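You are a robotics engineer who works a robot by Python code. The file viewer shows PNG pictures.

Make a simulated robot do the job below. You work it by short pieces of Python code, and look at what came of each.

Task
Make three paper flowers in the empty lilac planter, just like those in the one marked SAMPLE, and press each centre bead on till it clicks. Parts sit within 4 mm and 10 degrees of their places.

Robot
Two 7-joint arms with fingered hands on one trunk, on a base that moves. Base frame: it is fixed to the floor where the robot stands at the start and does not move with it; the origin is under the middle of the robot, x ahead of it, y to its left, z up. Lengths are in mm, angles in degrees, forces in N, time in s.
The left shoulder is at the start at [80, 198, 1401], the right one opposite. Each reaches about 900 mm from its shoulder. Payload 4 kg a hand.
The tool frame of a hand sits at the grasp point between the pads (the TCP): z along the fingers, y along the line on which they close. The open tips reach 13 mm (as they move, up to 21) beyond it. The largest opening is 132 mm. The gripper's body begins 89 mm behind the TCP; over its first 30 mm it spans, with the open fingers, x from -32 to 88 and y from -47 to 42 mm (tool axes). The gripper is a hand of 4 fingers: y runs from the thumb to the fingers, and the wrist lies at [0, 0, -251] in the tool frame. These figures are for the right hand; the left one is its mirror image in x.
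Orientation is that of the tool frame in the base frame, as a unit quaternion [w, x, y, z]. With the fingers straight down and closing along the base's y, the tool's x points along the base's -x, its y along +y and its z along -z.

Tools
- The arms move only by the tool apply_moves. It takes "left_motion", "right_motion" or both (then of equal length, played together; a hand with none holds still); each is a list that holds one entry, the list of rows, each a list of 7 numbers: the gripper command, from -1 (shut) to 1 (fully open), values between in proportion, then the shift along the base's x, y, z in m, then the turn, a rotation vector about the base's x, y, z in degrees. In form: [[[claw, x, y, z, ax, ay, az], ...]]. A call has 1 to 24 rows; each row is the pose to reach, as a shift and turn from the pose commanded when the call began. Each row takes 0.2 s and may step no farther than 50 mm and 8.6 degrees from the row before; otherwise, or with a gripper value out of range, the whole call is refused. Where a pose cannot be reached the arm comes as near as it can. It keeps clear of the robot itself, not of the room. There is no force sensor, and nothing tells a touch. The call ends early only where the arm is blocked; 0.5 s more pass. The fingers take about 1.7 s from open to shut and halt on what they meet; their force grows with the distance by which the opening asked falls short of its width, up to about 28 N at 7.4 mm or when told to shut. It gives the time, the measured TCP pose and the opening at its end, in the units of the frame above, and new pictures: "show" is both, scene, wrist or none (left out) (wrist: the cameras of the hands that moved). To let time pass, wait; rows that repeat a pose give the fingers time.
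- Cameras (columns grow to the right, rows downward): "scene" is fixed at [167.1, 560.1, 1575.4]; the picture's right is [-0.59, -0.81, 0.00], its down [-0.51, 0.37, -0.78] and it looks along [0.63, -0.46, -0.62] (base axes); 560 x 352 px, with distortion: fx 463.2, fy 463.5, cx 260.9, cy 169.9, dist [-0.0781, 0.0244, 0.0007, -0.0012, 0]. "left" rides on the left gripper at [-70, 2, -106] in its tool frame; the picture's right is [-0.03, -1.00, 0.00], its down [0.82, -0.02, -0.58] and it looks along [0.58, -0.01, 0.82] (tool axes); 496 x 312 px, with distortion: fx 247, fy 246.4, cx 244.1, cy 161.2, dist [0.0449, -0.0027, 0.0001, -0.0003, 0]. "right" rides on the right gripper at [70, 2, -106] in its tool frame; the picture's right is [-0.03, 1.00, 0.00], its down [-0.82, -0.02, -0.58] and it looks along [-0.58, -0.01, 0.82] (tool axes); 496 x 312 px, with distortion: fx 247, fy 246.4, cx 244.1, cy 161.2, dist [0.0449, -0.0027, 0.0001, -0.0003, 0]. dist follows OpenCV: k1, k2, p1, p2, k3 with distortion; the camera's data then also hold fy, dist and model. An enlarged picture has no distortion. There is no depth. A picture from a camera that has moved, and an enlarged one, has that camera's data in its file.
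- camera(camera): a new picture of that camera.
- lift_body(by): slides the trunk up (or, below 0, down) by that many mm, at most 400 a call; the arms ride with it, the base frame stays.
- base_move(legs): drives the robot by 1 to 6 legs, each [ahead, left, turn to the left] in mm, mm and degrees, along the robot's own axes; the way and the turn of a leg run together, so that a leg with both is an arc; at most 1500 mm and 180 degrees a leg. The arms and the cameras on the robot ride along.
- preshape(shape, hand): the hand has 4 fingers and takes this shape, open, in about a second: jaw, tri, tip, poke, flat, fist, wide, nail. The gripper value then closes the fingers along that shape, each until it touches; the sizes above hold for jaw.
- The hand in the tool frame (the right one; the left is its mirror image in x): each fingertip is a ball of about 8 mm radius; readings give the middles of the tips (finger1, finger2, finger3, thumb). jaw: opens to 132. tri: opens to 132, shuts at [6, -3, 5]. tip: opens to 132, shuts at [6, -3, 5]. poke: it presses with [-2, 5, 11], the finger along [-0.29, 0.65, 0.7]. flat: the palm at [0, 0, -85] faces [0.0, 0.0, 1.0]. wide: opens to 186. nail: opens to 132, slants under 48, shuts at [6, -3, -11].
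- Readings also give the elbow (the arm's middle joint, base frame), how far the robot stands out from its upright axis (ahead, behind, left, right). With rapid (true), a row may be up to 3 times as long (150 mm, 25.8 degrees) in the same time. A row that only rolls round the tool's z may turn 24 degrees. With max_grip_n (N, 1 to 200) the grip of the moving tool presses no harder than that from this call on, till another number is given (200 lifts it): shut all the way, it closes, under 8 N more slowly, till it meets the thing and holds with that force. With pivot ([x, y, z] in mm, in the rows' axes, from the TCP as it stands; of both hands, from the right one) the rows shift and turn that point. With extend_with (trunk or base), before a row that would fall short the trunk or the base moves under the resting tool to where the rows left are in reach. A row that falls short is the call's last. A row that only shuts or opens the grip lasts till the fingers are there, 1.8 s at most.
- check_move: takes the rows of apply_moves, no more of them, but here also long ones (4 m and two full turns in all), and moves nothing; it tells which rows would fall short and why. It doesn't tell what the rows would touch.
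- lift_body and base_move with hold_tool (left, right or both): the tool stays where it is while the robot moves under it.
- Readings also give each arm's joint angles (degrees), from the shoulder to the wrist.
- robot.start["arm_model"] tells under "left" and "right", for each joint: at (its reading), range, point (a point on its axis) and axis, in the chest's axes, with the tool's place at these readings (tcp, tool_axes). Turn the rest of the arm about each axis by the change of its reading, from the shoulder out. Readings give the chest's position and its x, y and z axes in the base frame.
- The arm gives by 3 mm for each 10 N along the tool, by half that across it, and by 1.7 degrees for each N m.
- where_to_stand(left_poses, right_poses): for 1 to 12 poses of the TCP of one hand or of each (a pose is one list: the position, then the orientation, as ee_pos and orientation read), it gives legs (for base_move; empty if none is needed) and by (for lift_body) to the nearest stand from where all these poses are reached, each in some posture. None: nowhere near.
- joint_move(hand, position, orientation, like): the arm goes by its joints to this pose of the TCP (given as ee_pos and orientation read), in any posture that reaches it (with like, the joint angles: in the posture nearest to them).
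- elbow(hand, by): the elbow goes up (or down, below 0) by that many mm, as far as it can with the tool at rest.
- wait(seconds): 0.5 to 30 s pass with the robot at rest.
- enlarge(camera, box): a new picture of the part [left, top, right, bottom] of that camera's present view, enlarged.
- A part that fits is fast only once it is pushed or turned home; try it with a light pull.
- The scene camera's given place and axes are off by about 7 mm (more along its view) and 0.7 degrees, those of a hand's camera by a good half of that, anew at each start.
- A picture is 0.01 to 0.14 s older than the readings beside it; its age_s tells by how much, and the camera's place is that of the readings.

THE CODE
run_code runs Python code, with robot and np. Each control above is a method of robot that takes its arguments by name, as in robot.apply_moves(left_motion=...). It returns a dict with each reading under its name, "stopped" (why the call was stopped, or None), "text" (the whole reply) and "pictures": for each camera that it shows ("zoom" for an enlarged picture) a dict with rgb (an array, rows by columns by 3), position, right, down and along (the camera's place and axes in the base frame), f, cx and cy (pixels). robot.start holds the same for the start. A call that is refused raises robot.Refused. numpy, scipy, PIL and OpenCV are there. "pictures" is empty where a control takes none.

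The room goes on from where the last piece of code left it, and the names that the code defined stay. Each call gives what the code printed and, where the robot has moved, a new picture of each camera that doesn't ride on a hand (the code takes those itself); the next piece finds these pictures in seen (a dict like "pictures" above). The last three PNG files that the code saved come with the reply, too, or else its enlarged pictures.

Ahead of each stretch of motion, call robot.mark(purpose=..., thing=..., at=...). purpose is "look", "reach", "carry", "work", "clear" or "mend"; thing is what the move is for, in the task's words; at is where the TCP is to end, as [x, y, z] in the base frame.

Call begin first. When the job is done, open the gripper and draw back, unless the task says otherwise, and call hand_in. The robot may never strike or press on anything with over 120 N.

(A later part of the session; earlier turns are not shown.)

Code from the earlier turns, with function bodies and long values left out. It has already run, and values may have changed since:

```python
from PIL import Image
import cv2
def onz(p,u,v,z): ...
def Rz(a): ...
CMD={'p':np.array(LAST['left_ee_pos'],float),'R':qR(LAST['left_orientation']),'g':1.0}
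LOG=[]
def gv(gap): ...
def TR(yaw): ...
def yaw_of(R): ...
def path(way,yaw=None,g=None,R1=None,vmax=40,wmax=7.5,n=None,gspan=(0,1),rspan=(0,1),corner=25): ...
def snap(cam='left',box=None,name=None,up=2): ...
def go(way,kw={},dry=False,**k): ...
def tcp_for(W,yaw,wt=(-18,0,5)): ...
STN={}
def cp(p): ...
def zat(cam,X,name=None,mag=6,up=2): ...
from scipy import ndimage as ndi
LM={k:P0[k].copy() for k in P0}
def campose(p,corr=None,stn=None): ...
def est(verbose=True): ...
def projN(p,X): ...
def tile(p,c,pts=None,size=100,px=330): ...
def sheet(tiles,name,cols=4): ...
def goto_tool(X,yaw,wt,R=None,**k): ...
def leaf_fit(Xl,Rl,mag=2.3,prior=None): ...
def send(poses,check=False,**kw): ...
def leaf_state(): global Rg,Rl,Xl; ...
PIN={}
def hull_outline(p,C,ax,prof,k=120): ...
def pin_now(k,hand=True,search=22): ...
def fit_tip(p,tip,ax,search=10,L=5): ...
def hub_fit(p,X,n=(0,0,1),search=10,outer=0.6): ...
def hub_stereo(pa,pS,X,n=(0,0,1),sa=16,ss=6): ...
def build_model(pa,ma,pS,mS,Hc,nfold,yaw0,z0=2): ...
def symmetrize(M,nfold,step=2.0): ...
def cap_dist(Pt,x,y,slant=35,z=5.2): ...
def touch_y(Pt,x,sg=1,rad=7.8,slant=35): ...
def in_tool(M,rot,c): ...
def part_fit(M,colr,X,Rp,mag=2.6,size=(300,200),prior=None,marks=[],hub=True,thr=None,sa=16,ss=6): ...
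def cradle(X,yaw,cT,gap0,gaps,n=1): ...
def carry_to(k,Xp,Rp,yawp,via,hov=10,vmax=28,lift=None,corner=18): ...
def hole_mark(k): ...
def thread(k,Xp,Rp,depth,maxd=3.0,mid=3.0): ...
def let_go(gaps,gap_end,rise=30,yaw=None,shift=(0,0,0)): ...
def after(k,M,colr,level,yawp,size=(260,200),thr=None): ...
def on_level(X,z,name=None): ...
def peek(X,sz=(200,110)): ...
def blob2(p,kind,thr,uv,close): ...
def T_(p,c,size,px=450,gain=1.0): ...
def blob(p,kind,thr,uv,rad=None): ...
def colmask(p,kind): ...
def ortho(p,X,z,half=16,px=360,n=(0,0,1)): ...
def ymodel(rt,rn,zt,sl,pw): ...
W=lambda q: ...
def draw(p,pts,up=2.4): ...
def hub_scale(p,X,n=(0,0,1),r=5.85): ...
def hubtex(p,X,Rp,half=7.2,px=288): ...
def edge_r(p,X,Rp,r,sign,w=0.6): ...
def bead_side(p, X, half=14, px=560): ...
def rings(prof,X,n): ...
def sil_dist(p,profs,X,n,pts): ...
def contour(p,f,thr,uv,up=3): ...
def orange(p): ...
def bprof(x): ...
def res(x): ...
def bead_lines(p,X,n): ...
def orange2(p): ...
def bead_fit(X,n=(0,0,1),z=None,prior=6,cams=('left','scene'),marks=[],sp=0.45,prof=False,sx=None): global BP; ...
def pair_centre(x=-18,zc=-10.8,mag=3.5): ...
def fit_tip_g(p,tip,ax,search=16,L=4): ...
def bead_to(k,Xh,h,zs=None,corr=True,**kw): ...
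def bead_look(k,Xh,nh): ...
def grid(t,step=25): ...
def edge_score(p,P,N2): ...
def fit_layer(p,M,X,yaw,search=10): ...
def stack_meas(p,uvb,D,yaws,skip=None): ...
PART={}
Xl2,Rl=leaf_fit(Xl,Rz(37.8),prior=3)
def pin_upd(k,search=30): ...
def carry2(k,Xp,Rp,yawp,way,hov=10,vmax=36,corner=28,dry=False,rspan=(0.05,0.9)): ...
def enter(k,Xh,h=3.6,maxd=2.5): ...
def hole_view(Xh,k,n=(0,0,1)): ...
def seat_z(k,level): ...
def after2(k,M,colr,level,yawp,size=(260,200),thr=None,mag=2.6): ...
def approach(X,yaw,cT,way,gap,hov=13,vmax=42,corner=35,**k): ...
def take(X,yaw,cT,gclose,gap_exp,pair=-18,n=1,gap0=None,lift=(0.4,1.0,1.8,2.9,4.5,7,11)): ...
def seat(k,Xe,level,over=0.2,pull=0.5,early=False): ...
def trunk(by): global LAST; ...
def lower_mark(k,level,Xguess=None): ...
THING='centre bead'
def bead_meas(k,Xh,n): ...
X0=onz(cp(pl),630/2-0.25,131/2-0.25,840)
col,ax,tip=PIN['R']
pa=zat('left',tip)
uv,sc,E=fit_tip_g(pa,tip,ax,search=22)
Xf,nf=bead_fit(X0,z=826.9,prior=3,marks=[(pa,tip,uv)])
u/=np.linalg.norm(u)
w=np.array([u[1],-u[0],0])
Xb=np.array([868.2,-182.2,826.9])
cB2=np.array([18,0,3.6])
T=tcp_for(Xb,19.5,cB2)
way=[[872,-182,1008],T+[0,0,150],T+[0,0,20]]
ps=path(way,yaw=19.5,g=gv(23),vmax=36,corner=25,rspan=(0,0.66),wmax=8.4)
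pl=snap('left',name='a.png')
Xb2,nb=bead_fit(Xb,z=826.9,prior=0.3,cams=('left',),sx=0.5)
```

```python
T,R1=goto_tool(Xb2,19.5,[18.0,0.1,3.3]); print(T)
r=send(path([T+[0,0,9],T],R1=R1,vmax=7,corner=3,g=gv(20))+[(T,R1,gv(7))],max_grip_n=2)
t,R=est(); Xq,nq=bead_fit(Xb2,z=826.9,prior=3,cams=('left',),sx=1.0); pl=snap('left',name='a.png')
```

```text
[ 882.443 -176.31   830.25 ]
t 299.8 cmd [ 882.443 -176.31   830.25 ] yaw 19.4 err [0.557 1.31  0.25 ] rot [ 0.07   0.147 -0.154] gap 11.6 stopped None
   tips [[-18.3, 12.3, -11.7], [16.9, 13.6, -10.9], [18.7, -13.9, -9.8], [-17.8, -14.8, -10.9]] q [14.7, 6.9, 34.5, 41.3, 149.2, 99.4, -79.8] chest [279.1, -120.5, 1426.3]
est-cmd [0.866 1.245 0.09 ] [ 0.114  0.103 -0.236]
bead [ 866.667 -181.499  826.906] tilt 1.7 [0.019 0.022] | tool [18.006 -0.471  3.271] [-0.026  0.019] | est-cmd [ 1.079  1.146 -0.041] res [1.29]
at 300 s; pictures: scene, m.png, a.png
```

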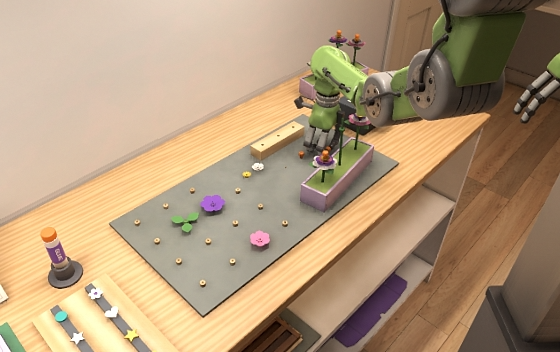

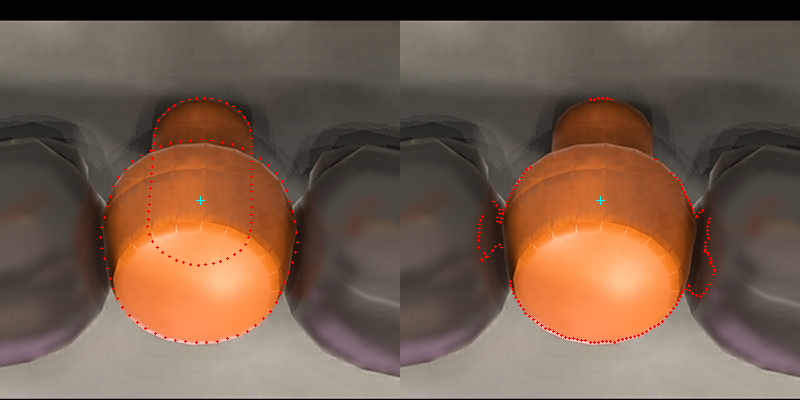

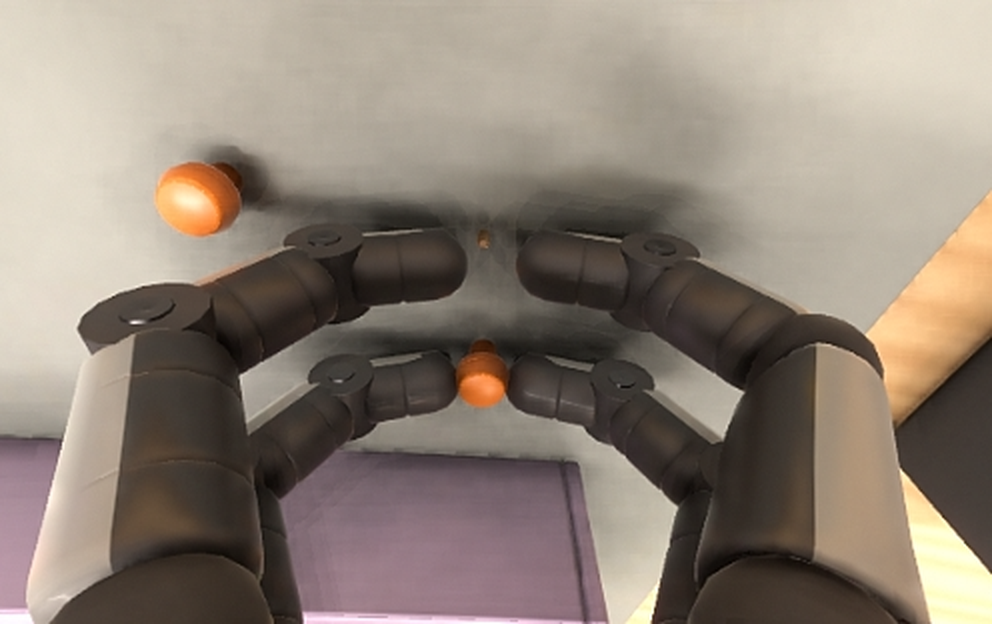

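```python
def hand_zoom(cT,mag=6):
    t,R=est(False); return zat('left',t+R@np.array(cT,float),mag=mag)
Z0=hand_zoom([18,0,-5]); cF=np.array([18.0,-0.3,3.3])
robot.mark(purpose='carry',thing=THING,at=[float(a) for a in T+[0,0,14]])
send([(T+[0,0,z],R1,CMD['g']) for z in (1,3,7,14)])
Z1=hand_zoom([18,0,-5]); c=[248,156]
sheet([grid(tile(Z0,c,None,260,520),26),grid(tile(Z1,c,None,260,520),26)],'m2.png'); print(Z0['cx'],Z0['cy'],Z1['cx'],Z1['cy'])
```

```text
t 301.0 cmd [ 882.443 -176.31   844.25 ] yaw 19.4 err [1.557 0.31  0.15 ] rot [ 0.109 -0.078 -0.38 ] gap 11.6 stopped None
   tips [[-18.3, 12.3, -11.7], [16.9, 13.6, -10.9], [18.7, -13.9, -9.8], [-17.8, -14.8, -10.9]] q [14.5, 5.4, 37.0, 42.6, 147.8, 102.4, -81.1] chest [278.9, -120.4, 1426.3]
269.3 19.1 269.3 19.1
at 301 s; pictures: scene, m2.png
```

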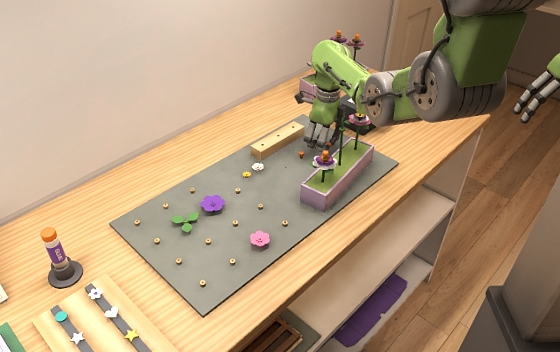

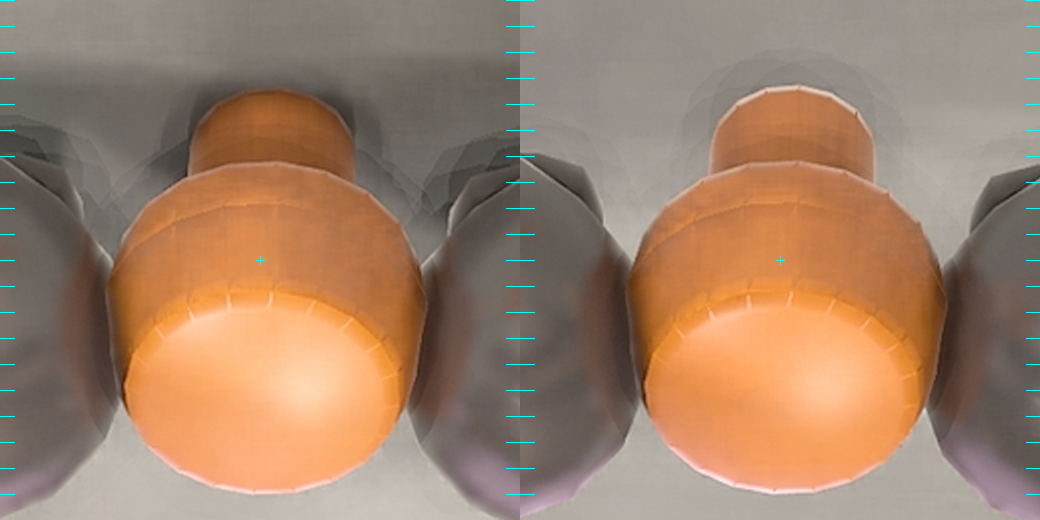

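```python
t,R=est(False); Xq=t+R@cF; tl=pin_upd('R',search=8)
Xh,Rh=carry2('R',Xq,np.eye(3),-24.5,[(882,-177,-20),(858,-188,7)],hov=6.5,vmax=30,corner=20,rspan=(0.55,0.98))
Z2=hand_zoom([18,0,-5]); pl=snap('left',name='a.png'); b=zat('scene',PIN['R'][2])
sheet([grid(tile(Z1,c,None,300,520),26),grid(tile(Z2,c,None,300,520),26),tile(b,projN(b,PIN['R'][2]+[0,0,6])[0],None,130,520)],'m3.png')
```

```text
pin R green [  1.251  -0.949 103.59 ] score 6.0 | edges [  1.251  -0.949 103.59 ] 6.5
T [ 809.924 -201.903  991.148] yaw -5.5
t 303.6 cmd [ 809.924 -201.903  991.148] yaw -5.5 err [1.776 1.103 0.452] rot [-0.224 -0.079 -0.333] gap 11.6 stopped None
   tips [[-18.3, 12.3, -11.7], [16.9, 13.6, -10.9], [18.7, -13.9, -9.8], [-17.8, -14.8, -10.9]] q [7.4, -20.0, 72.4, 53.5, 130.2, 133.9, -116.6] chest [278.7, -120.6, 1426.3]
at 304 s; pictures: scene, a.png, m3.png
```

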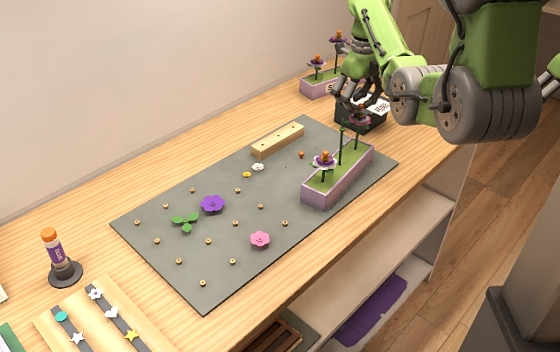

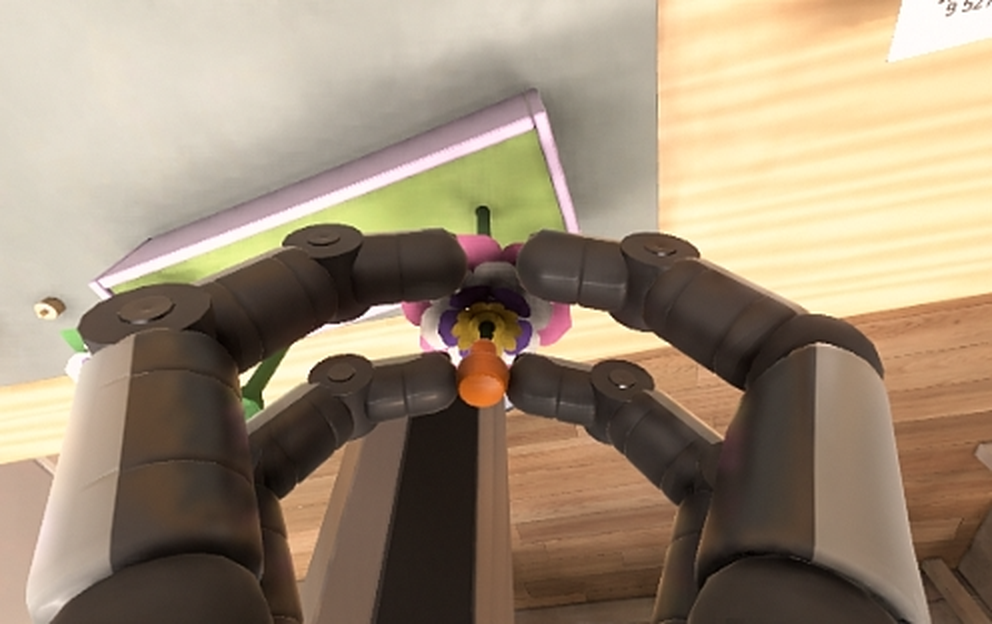

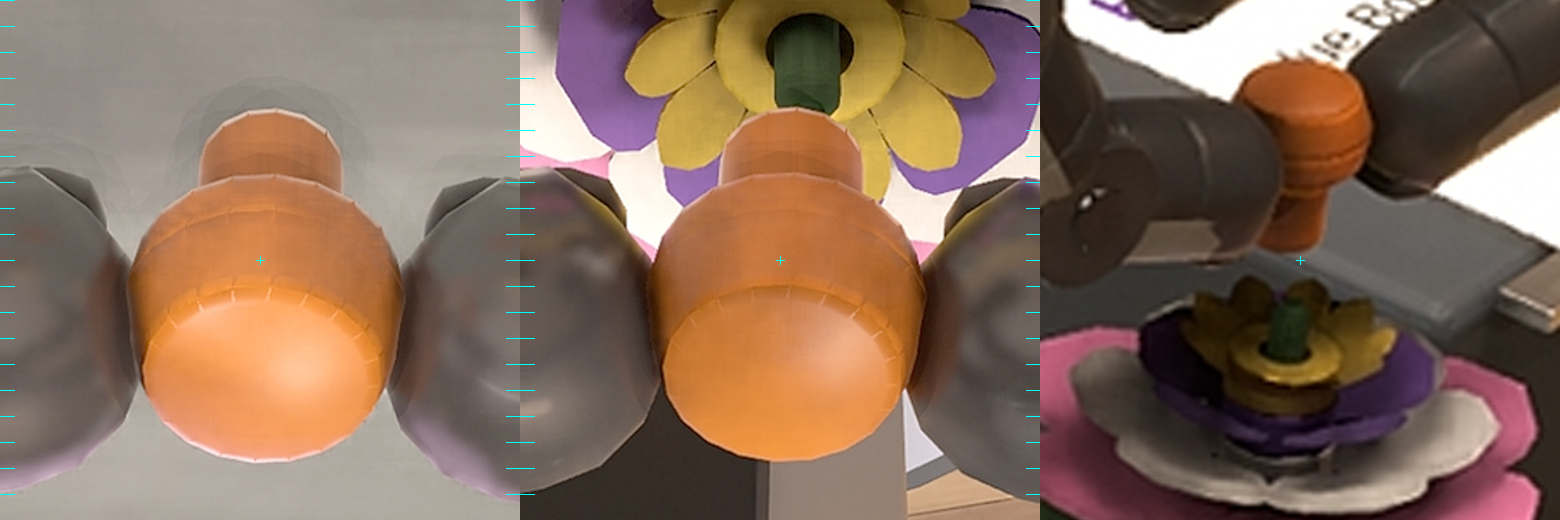

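```python
def side_view(p,X,half=9,z0=-9,z1=22,s=20):
    """picture resampled on the upright plane through X that faces the camera; columns: sideways mm, rows: height"""
    o=campose(p)[0]; d=(X-o)*[1,1,0]; d/=np.linalg.norm(d); e=np.cross(d,[0,0,1])
    a=np.arange(-half,half,1/s); z=np.arange(z1,z0,-1/s); aa,zz=np.meshgrid(a,z); P=X+aa.reshape(-1,1)*e+zz.reshape(-1,1)*np.array([0,0,1.])
    uv=projN(p,P).reshape(len(z),len(a),2).astype(np.float32); return cv2.remap(p['rgb'],uv[...,0],uv[...,1],cv2.INTER_CUBIC),a,z,e
def centre_of(im,a,z,zr,r,w=0.35):
    v=np.sqrt(im[(z>zr[0])&(z<zr[1])].astype(float).mean(0)+4); g=np.linalg.norm(ndi.gaussian_filter1d(v,2.5,axis=0,order=1),axis=1)
    cs=np.arange(-3,3,0.02); rs=np.arange(r-w,r+w,0.02); G=lambda x:np.interp(x,a,g)
    S=np.sqrt(G(cs[:,None]-rs[None])*G(cs[:,None]+rs[None])); i,j=np.unravel_index(S.argmax(),S.shape); return cs[i],rs[j]
STN.pop(('left',len(LOG)-1),None); tl=pin_upd('R',search=8); col,ax,tip=PIN['R']
ims=[];SV={}
for cam in ('left','scene'):
    p=zat(cam,tip+[0,0,6]); im,a,z,e=side_view(p,tip); SV[cam]=(im,a,z,e); q=(255*(im/255.)**0.7).astype(np.uint8)
    for k_ in range(-8,22,2): v=int((22-k_)*20); cv2.line(q,(0,v),(10,v),(0,255,255)); cv2.putText(q,str(k_),(12,v+4),0,0.4,(0,255,255))
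    cv2.line(q,(180,0),(180,619),(0,255,255)); ims.append(q); print(cam,e)
sheet(ims,'m3.png')
mk=lower_mark('R',5); Xh,nh=bead_fit(Xh,marks=[mk],sp=0.6,prior=2); print(Xh-tip)
```

```text
pin R green [  2.517  -2.327 103.55 ] score 7.0 | edges [  2.583  -2.512 103.545] 3.8
left [ 0.075  0.997 -0.   ]
scene [-0.772 -0.636  0.   ]
lower hub [ 792.733 -201.36   975.334] [-0.464  0.539  0.   ] 4.322886877271529 hand [ 0.1 -1.8] 4.641128384116378
bead [ 794.883 -200.58   988.786] tilt 1.6 [-0.018  0.02 ] | tool [17.392 -0.536  3.   ] [0.017 0.021] | est-cmd [2.301 0.053 0.699] res [3.71, 1.36]
[1.557 1.444 7.56 ]
at 304 s; pictures: m3.png, m2.png, m.png
```

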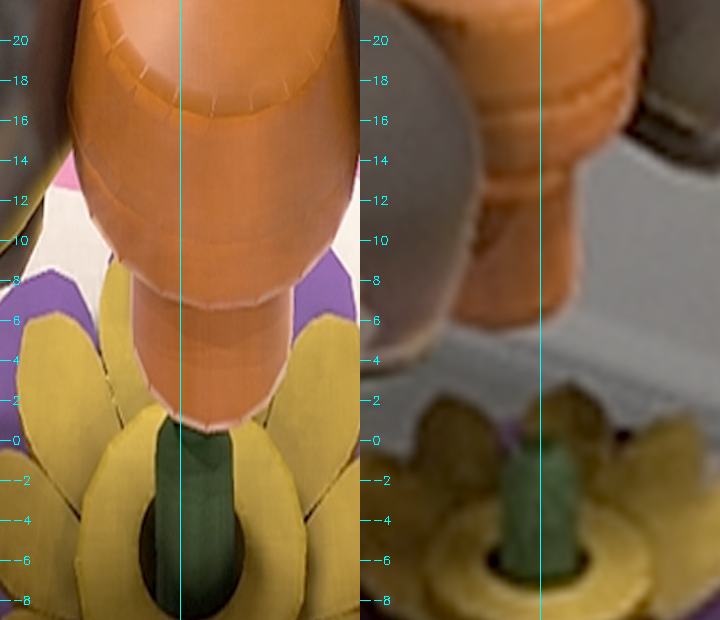

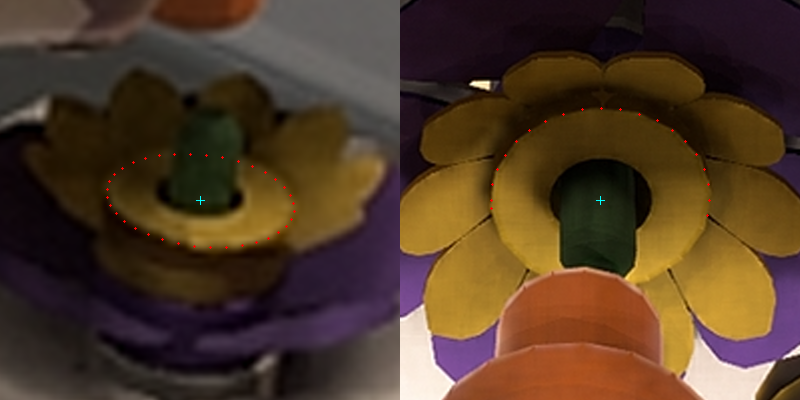

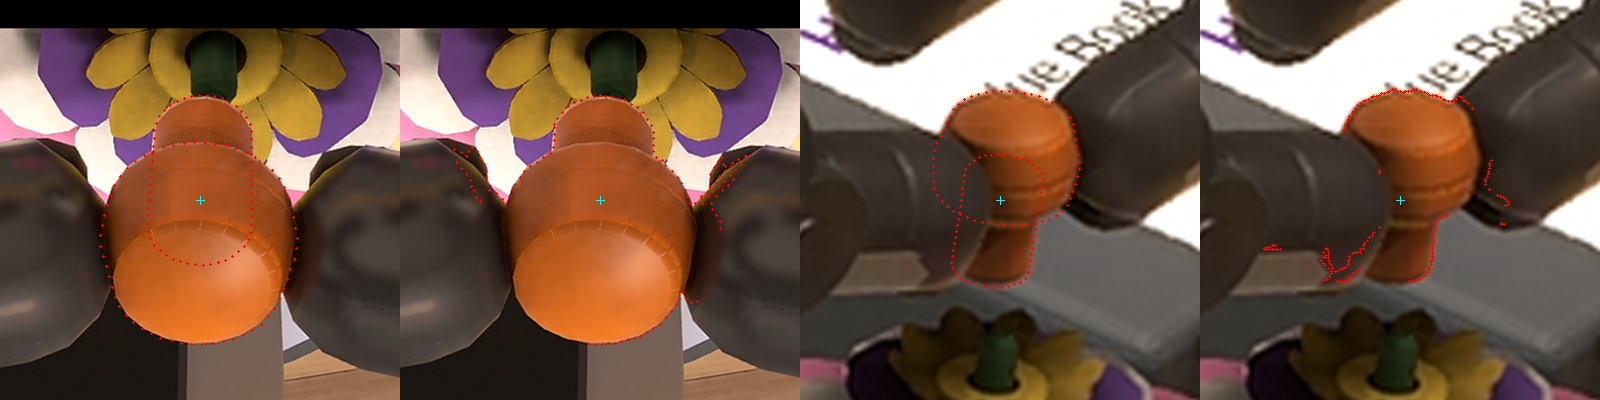

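```python
def sides(k,name='m3.png',z1=14):
    tip=PIN[k][2]; ims=[]; global SV; SV={}
    for cam in ('left','scene'):
        p=zat(cam,tip+[0,0,3]); im,a,z,e=side_view(p,tip,z0=-10,z1=z1,s=25); SV[cam]=(im,a,z,e); q=(255*(im/255.)**0.65).astype(np.uint8)
        for k_ in range(-8,z1,2): v=int((z1-k_)*25); cv2.line(q,(0,v),(10,v),(0,255,255)); cv2.putText(q,str(k_),(12,v+4),0,0.4,(0,255,255))
        for k_ in range(-8,9): u_=225+k_*25; cv2.line(q,(u_,0),(u_,8 if k_ else 30),(0,255,255)); cv2.line(q,(u_,q.shape[0]-(8 if k_ else 30)),(u_,q.shape[0]),(0,255,255))
        ims.append(q); print(cam,e)
    sheet(ims,name)
p0=CMD['p'].copy(); Rc=CMD['R']; g=CMD['g']
send([(p0+[-1.3,-0.4,-1.8],Rc,g),(p0+[-2.1,-0.65,-3.8],Rc,g),(p0+[-2.1,-0.65,-5.5],Rc,g)])
sides('R')
print(centre_of(*SV['left'][:3],(-7,-5),1.9),centre_of(*SV['left'][:3],(0.3,1.5),3.9),centre_of(*SV['scene'][:3],(-5,-2),1.9))
```

```text
t 304.5 cmd [ 807.824 -202.553  985.648] yaw -5.5 err [ 2.676  0.353 -0.648] rot [-0.218  0.036 -0.333] gap 11.6 stopped None
   tips [[-18.3, 12.3, -11.7], [16.9, 13.6, -10.9], [18.7, -13.9, -9.8], [-17.8, -14.8, -10.9]] q [7.2, -20.0, 71.5, 53.9, 130.8, 133.0, -115.8] chest [278.7, -120.6, 1426.3]
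left [ 0.075  0.997 -0.   ]
scene [-0.772 -0.636  0.   ]
(np.float64(-2.88), np.float64(1.9700000000000002)) (np.float64(1.0000000000000036), np.float64(3.59)) (np.float64(2.4200000000000053), np.float64(2.2500000000000004))
at 305 s; pictures: scene, m3.png
```

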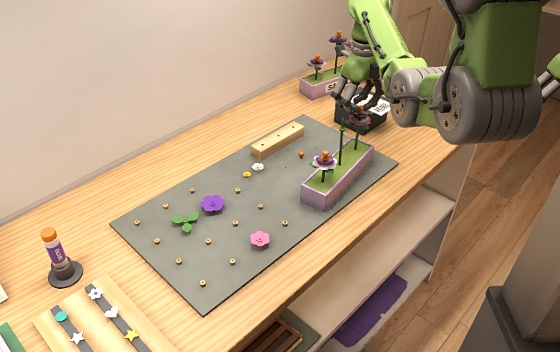

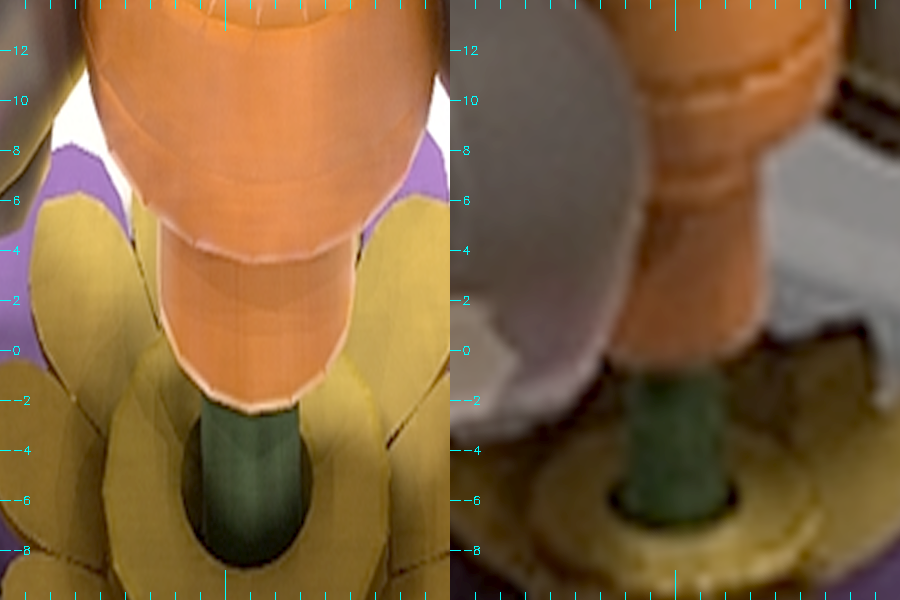

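```python
p0=CMD['p'].copy()
send([(p0+[-0.2,-0.17,-z],Rc,g) for z in (1.2,2.5,3.8,5.0)])
sides('R',z1=12); Z3=hand_zoom([18,0,-5]); est()
sheet([grid(tile(Z2,c,None,300,520),26),grid(tile(Z3,c,None,300,520),26)],'m2.png')
```

```text
t 305.5 cmd [ 807.624 -202.723  980.648] yaw -5.5 err [-0.124  0.523  0.352] rot [-0.218  0.036 -0.218] gap 11.6 stopped None
   tips [[-18.3, 12.3, -11.7], [16.9, 13.6, -10.9], [18.7, -13.9, -9.8], [-17.8, -14.8, -10.9]] q [7.2, -19.9, 70.6, 54.2, 131.4, 132.1, -115.0] chest [278.6, -120.4, 1426.3]
left [ 0.084  0.996 -0.   ]
scene [-0.772 -0.636  0.   ]
est-cmd [ 0.863 -0.013 -0.005] [-0.13  -0.001 -0.24 ]
at 306 s; pictures: scene, m3.png, m2.png
```

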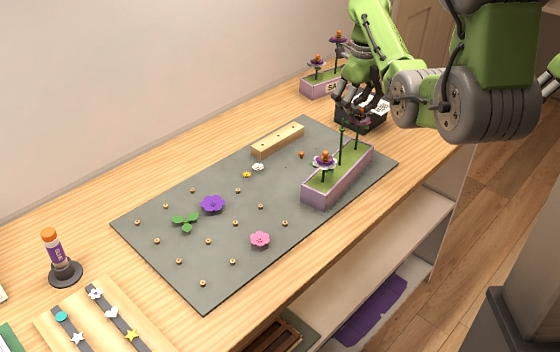

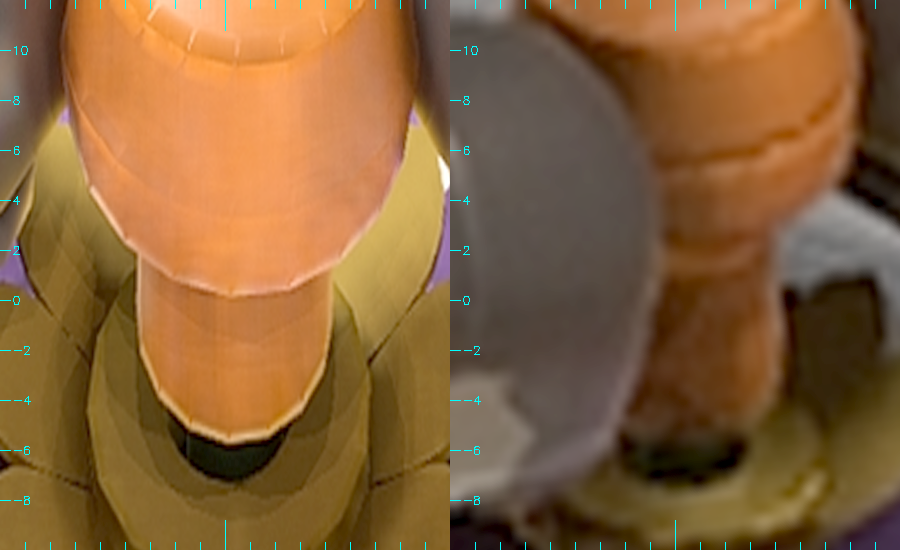

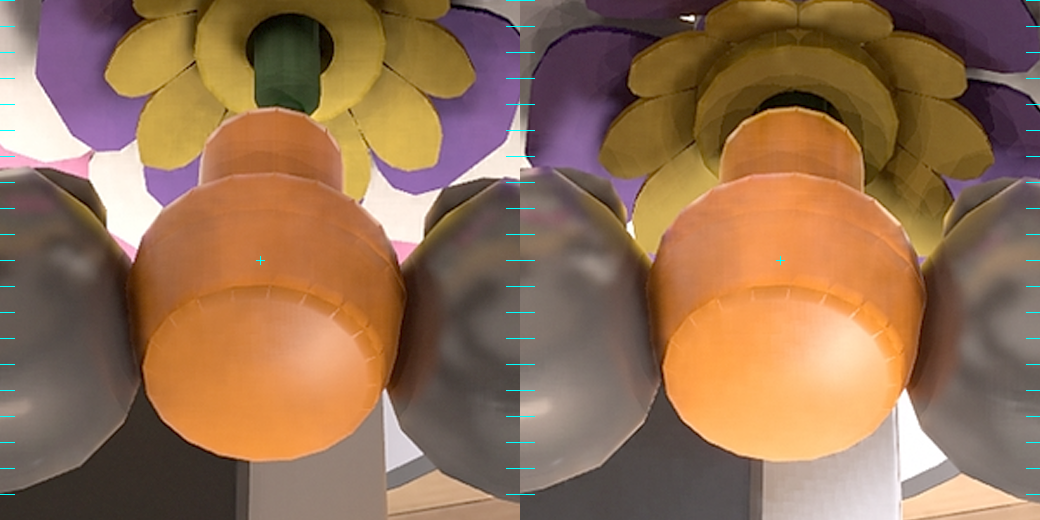

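```python
p0=CMD['p'].copy(); robot.mark(purpose='work',thing=THING,at=[float(a) for a in p0+[-1.8,2,-6]])
send([(p0+np.array([-1.8,2.0,0])*s-[0,0,z],Rc,g) for s,z in [(0.5,0.4),(1,1.0),(1,2.3),(1,3.6),(1,4.8),(1,5.8)]],max_grip_n=8)
tip=LM['holeR']+[0,0,103.6]; PIN['R']=(tip-[0,0,29.7],np.array([0,0,1.]),tip)
sides('R',z1=12); Z4=hand_zoom([18,0,-5]); est()
sheet([grid(tile(Z3,c,None,300,520),26),grid(tile(Z4,c,None,300,520),26)],'m2.png')
```

```text
t 307.1 cmd [ 805.824 -200.723  974.848] yaw -5.5 err [1.776 0.323 0.352] rot [-0.218  0.036 -0.218] gap 9.3 stopped None
   tips [[-17.8, 5.7, -15.4], [17.8, 11.4, -11.8], [18.1, -13.2, -12.8], [-18.2, -10.8, -12.6]] q [7.3, -20.3, 69.9, 54.7, 132.0, 131.3, -114.7] chest [278.9, -119.9, 1424.9]
left [ 0.088  0.996 -0.   ]
scene [-0.772 -0.636  0.   ]
est-cmd [ 1.707 -0.167  0.426] [-0.214  0.057 -0.197]
at 307 s; pictures: scene, m3.png, m2.png
```

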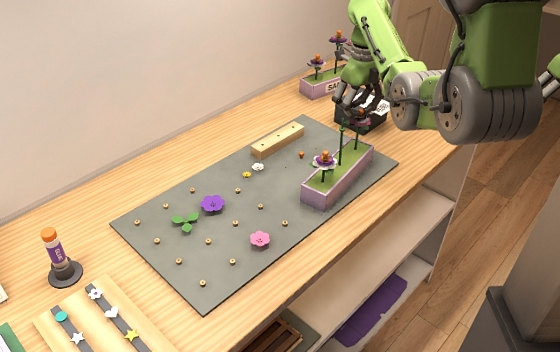

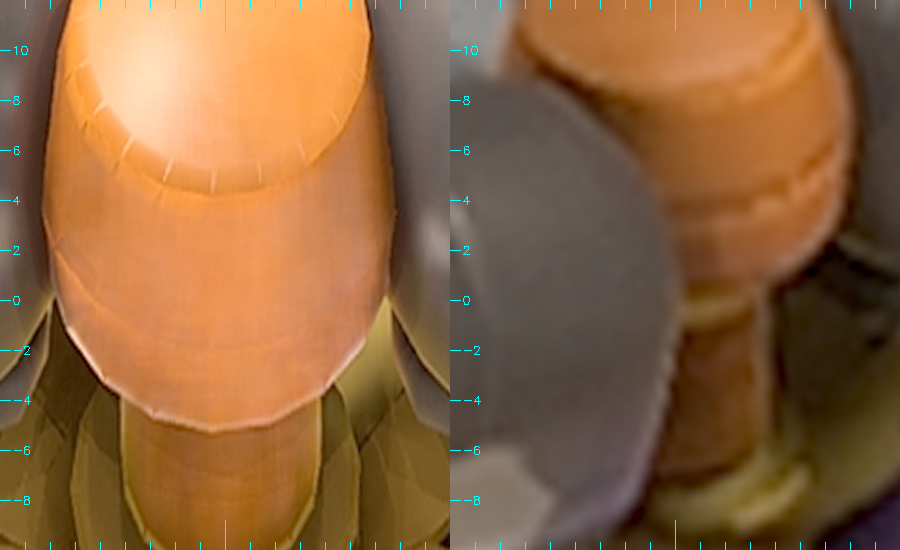

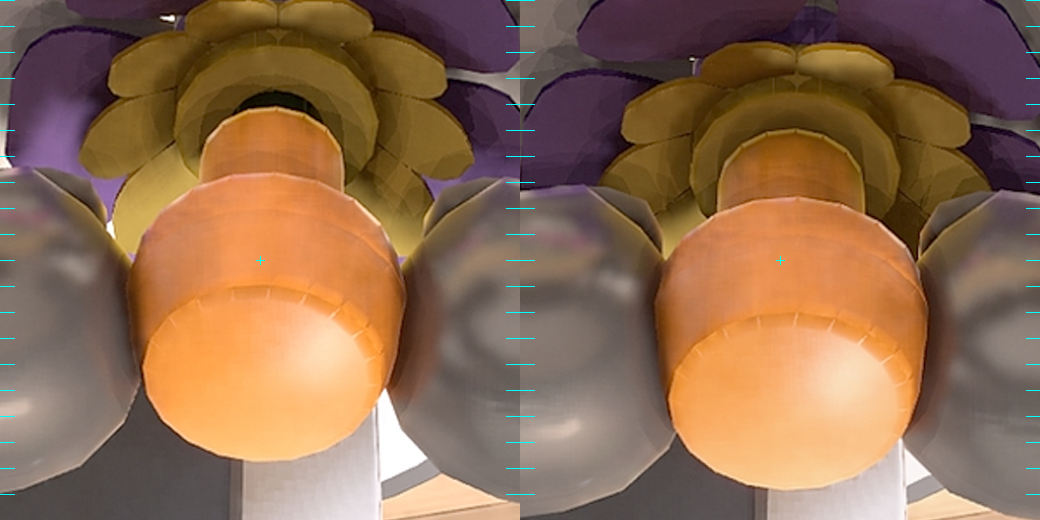

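```python
S0=SV['scene'][0]; p0=CMD['p'].copy()
send([(p0-[0,0,z],Rc,g) for z in (1.2,2.4,3.5)])
sides('R',z1=12); Z5=hand_zoom([18,0,-5]); est()
b=zat('scene',tip); sheet([grid(tile(Z4,c,None,300,520),26),grid(tile(Z5,c,None,300,520),26),grid(tile(b,projN(b,tip)[0],None,150,520),26)],'m2.png')
```

```text
t 307.8 cmd [ 805.824 -200.723  971.348] yaw -5.5 err [ 0.776 -1.677  2.952] rot [-0.333  0.041 -0.218] gap 9.4 stopped None
   tips [[-17.8, 5.7, -15.4], [17.8, 11.4, -11.8], [18.1, -13.2, -12.8], [-18.2, -10.8, -12.6]] q [7.2, -20.2, 69.6, 54.7, 132.2, 131.0, -114.4] chest [278.4, -119.9, 1425.0]
left [ 0.107  0.994 -0.   ]
scene [-0.772 -0.636  0.   ]
est-cmd [ 1.398 -1.498  3.055] [-0.079  0.178 -0.268]
at 308 s; pictures: scene, m3.png, m2.png
```

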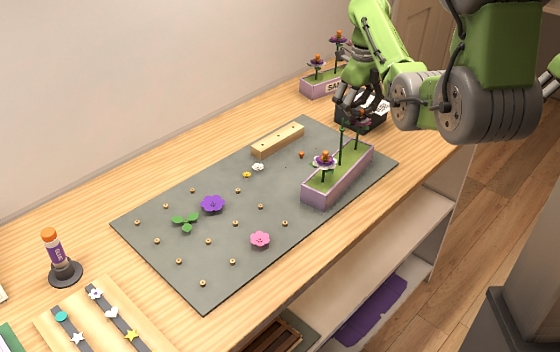

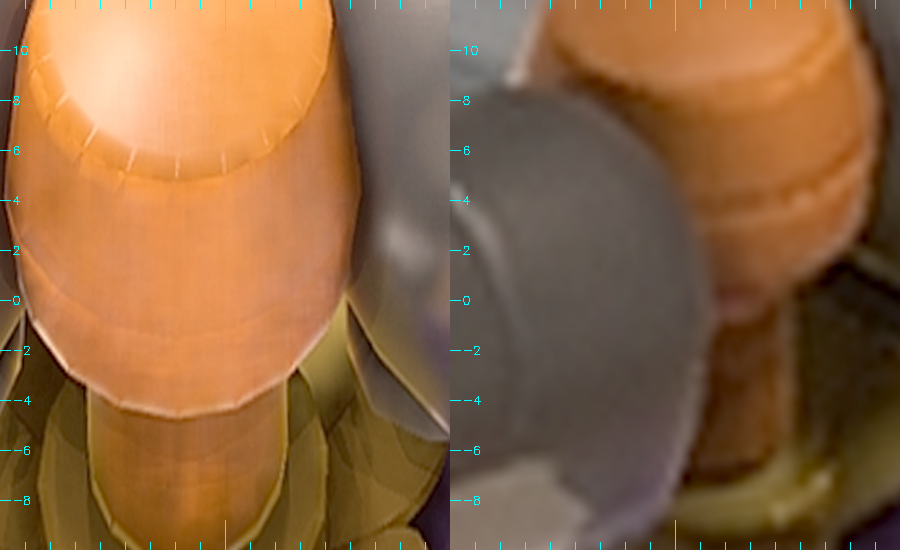

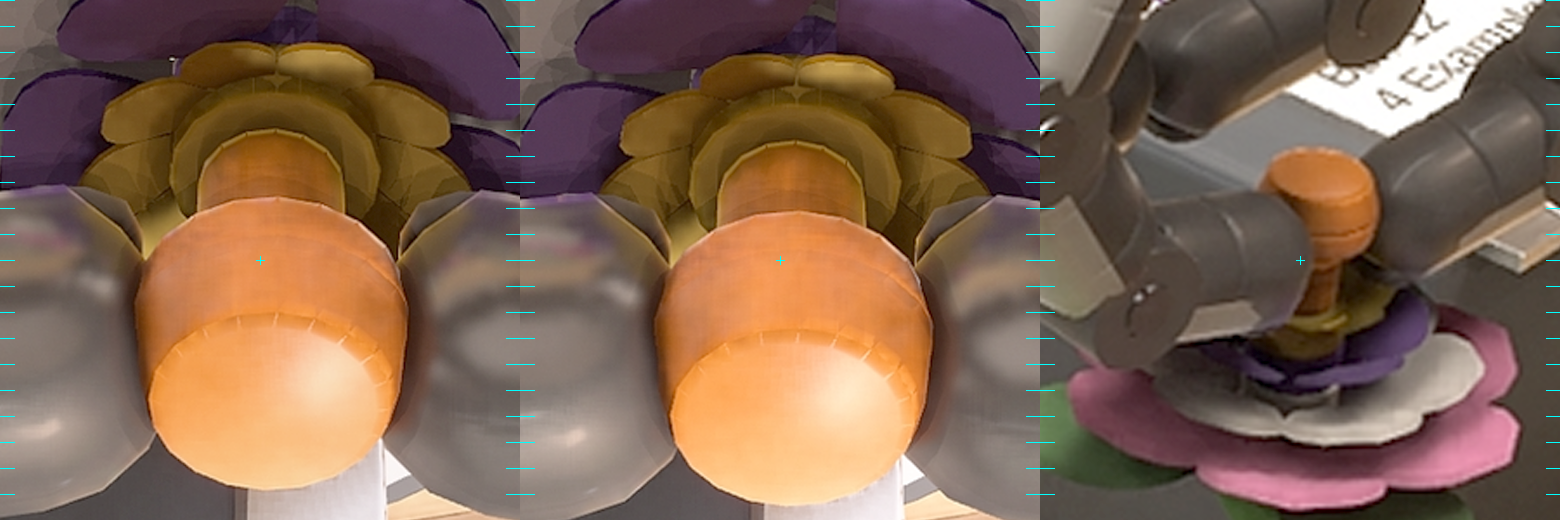

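```python
p0=CMD['p'].copy(); b1=b
send([(p0+[0,0,z],Rc,g) for z in (2.8,5.0,6.6,7.6)])
b=zat('scene',tip); Z6=hand_zoom([18,0,-5]); est()
sheet([grid(tile(b1,projN(b1,tip)[0],None,150,520),26),grid(tile(b,projN(b,tip)[0],None,150,520),26),grid(tile(Z6,c,None,300,520),26)],'m2.png'); sides('R',z1=12)
```

```text
t 308.9 cmd [ 805.824 -200.723  978.948] yaw -5.5 err [-0.224 -0.677 -0.948] rot [-0.218  0.036 -0.218] gap 9.3 stopped None
   tips [[-17.8, 5.7, -15.4], [17.8, 11.4, -11.8], [17.9, -13.0, -11.1], [-18.2, -10.8, -12.6]] q [7.2, -20.5, 70.5, 54.7, 131.6, 131.9, -114.9] chest [279.1, -120.0, 1424.9]
est-cmd [ 0.377 -0.821 -0.547] [-0.122  0.095 -0.297]
left [ 0.1    0.995 -0.   ]
scene [-0.772 -0.636  0.   ]
at 309 s; pictures: scene, m2.png, m3.png
```

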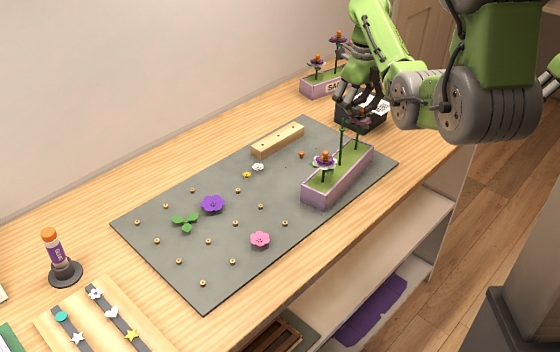

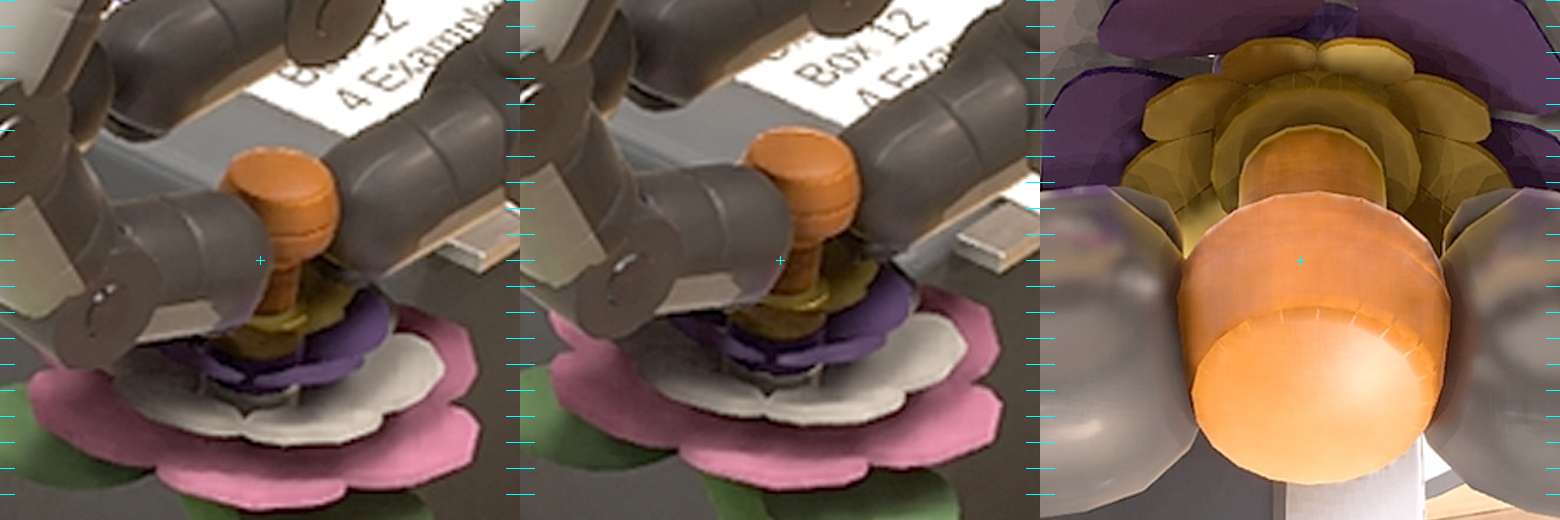

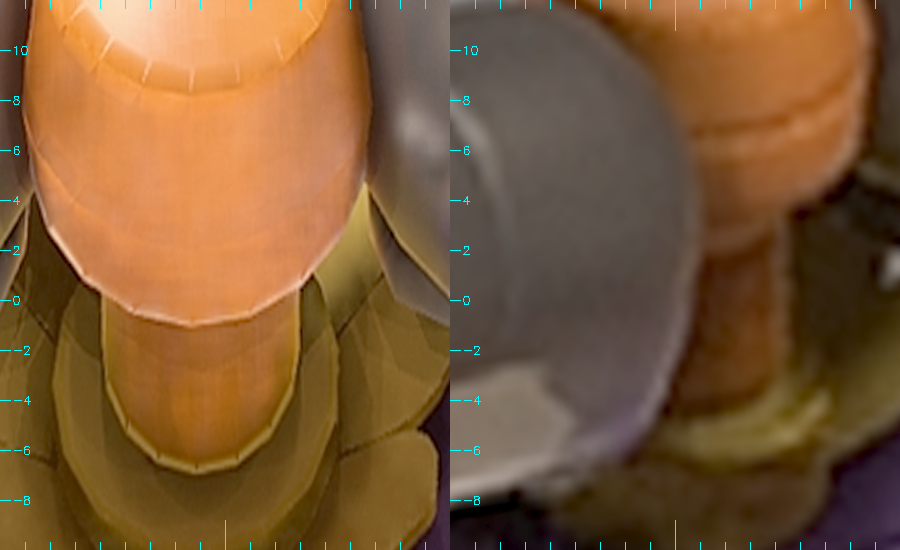

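```python
p0=CMD['p'].copy(); piv=p0+Rc@np.array([18,0,0]); ps=[]
for s,z in [(0.5,1.3),(1,2.5),(1,3.4)]:
    Rr=Rz(-3*s); ps.append((piv+Rr@(p0-piv)+np.array([-0.1,0.9,0])*s-[0,0,z],Rr@Rc,g))
send(ps)
p0=CMD['p'].copy(); Rc=CMD['R']
robot.mark(purpose='clear',thing=THING,at=[float(a) for a in p0+[0,0,40]])
send([(p0,Rc,gv(14)),(p0+[0,0,0.5],Rc,gv(20)),(p0+[0,0,3],Rc,gv(26))]+[(p0+[0,0,z],Rc,gv(28)) for z in (10,20,30,37,40)],max_grip_n=1)
p=zat('scene',tip); Xe_=LM['holeR']+[0,0,98.2]; uv=projN(p,Xe_+[0,0,13])[0]; D=np.linalg.norm(Xe_+[0,0,13]-campose(p)[0])
yw3=[np.arange(4,20,2),np.arange(10,26,2),np.arange(30,44,2),np.arange(5,18,2)]
t1=stack_meas(p,uv,D,yw3); Image.fromarray(cv2.resize(t1,None,fx=1.3,fy=1.3)).save('m.png'); pl=snap('left',name='a.png')
```

```text
t 309.6 cmd [ 805.609 -200.759  975.548] yaw -8.5 err [ 2.391 -1.441  0.252] rot [0.141 0.135 0.024] gap 9.3 stopped None
   tips [[-17.8, 5.7, -15.4], [17.8, 11.4, -11.8], [17.9, -13.0, -11.1], [-18.2, -10.8, -12.6]] q [7.2, -20.4, 70.4, 54.2, 132.0, 131.2, -117.3] chest [279.2, -120.0, 1424.9]
t 312.3 cmd [ 805.609 -200.759 1015.548] yaw -8.5 err [ 0.491  0.959 -0.648] rot [0.141 0.135 0.024] gap 26.2 stopped None
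   tips [[-17.9, 21.9, -9.6], [18.6, 22.0, -11.0], [17.5, -22.0, -9.7], [-18.1, -22.3, -9.9]] q [7.2, -22.0, 77.9, 52.4, 126.8, 138.6, -122.4] chest [279.2, -120.0, 1424.9]
[ 791.55  -199.072  976.17 ] [(np.float64(-0.45), np.float64(3.8), 12), (np.float64(-5.3), np.float64(4.7), 20), (np.float64(-10.03), np.float64(5.7), 36), (np.float64(-14.7), np.float64(6.2), 11)]
at 312 s; pictures: scene, m.png, a.png
```

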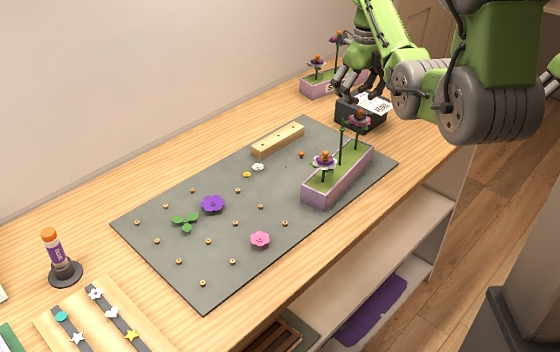

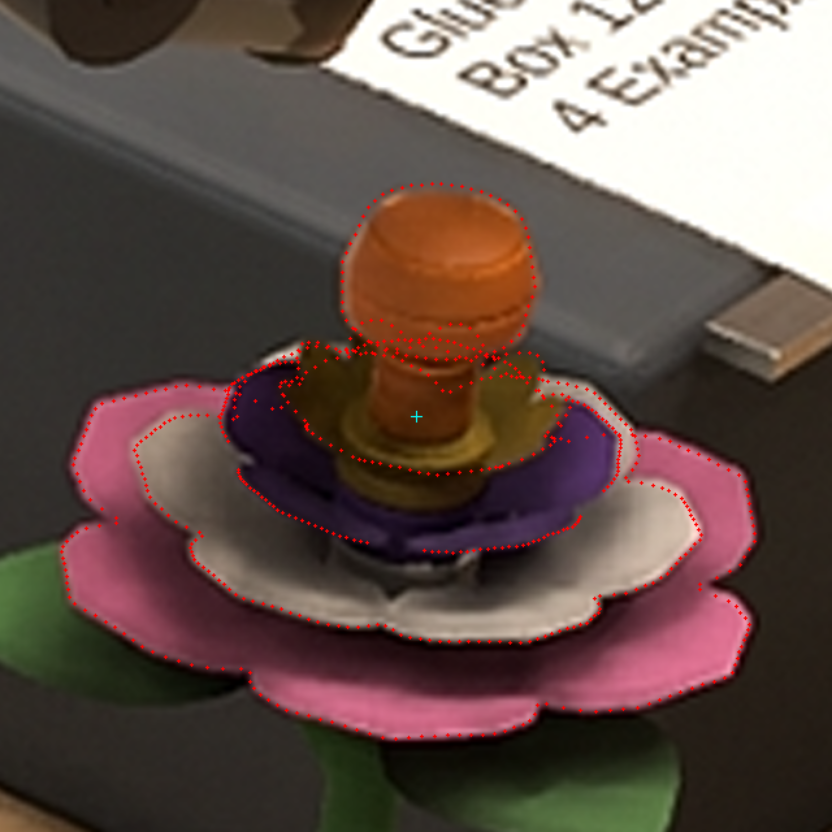

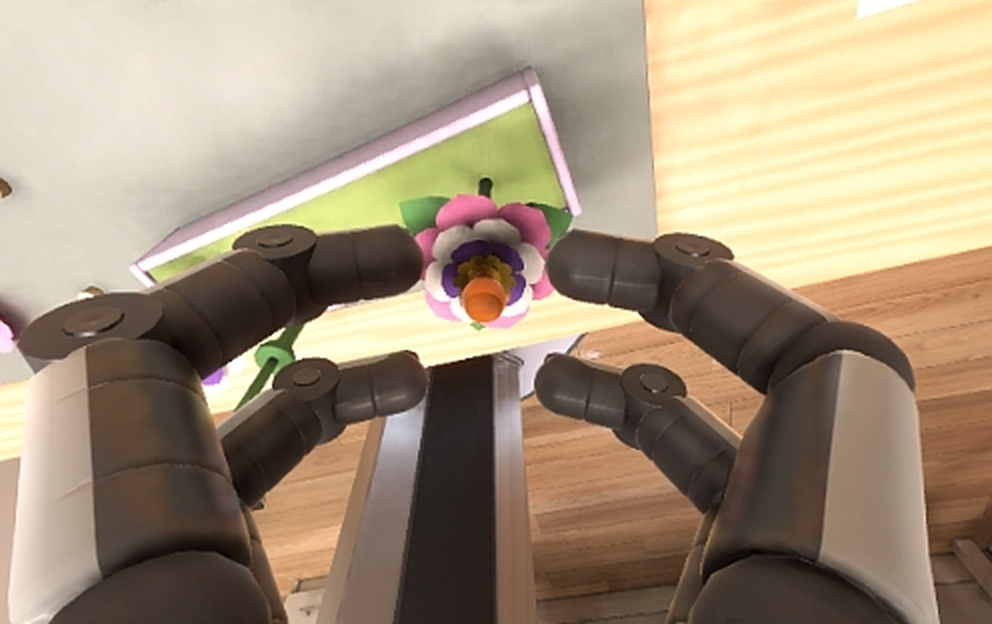

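```python
THING='leaf'; Xl=PART['leaf1'].copy(); cL=np.array([-38.4,0,-4.5])
tl=pin_upd('M',search=10); sheet(tl,'m3.png')
approach(Xl,-22.2,cL,[[848,-150,1022],[850,20,985]],27,hov=14)
Xl=on_level(Xl,839.8)
Xl2,Rl=leaf_fit(Xl,Rz(37.8),prior=3); print(np.degrees(np.arctan2(Rl[1,0],Rl[0,0])))
pl=snap('left',name='a.png')
```

```text
pin M green [  4.14    4.448 133.376] score 6.0 | edges [  3.678   5.004 133.37 ] 4.7
Traceback (most recent call last):
  File "code196", line 3, in <module>
    approach(Xl,-22.2,cL,[[848,-150,1022],[850,20,985]],27,hov=14)
    ~~~~~~~~^^^^^^^^^^^^^^^^^^^^^^^^^^^^^^^^^^^^^^^^^^^^^^^^^^^^^^
  File "code158", line 3, in approach
    go(way+[T+[0,0,45],T+[0,0,hov]],yaw=yaw,g=gv(gap),vmax=vmax,corner=corner,**k)
    ~~^^^^^^^^^^^^^^^^^^^^^^^^^^^^^^^^^^^^^^^^^^^^^^^^^^^^^^^^^^^^^^^^^^^^^^^^^^^^
  File "code20", line 6, in go
    if 'every row' not in t: raise RuntimeError(t)
                             ^^^^^^^^^^^^^^^^^^^^^
RuntimeError: left hand would fall short: row 16, 17, 18 (row 16: joint 4, 7 at its end (1 is at the shoulder); short by 19.0 mm and 1.0 degrees; another posture of the arm reaches the last pose; with extend_with the robot looks for a place from which the rows are in reach)
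at 312 s; pictures: scene, m3.png
```

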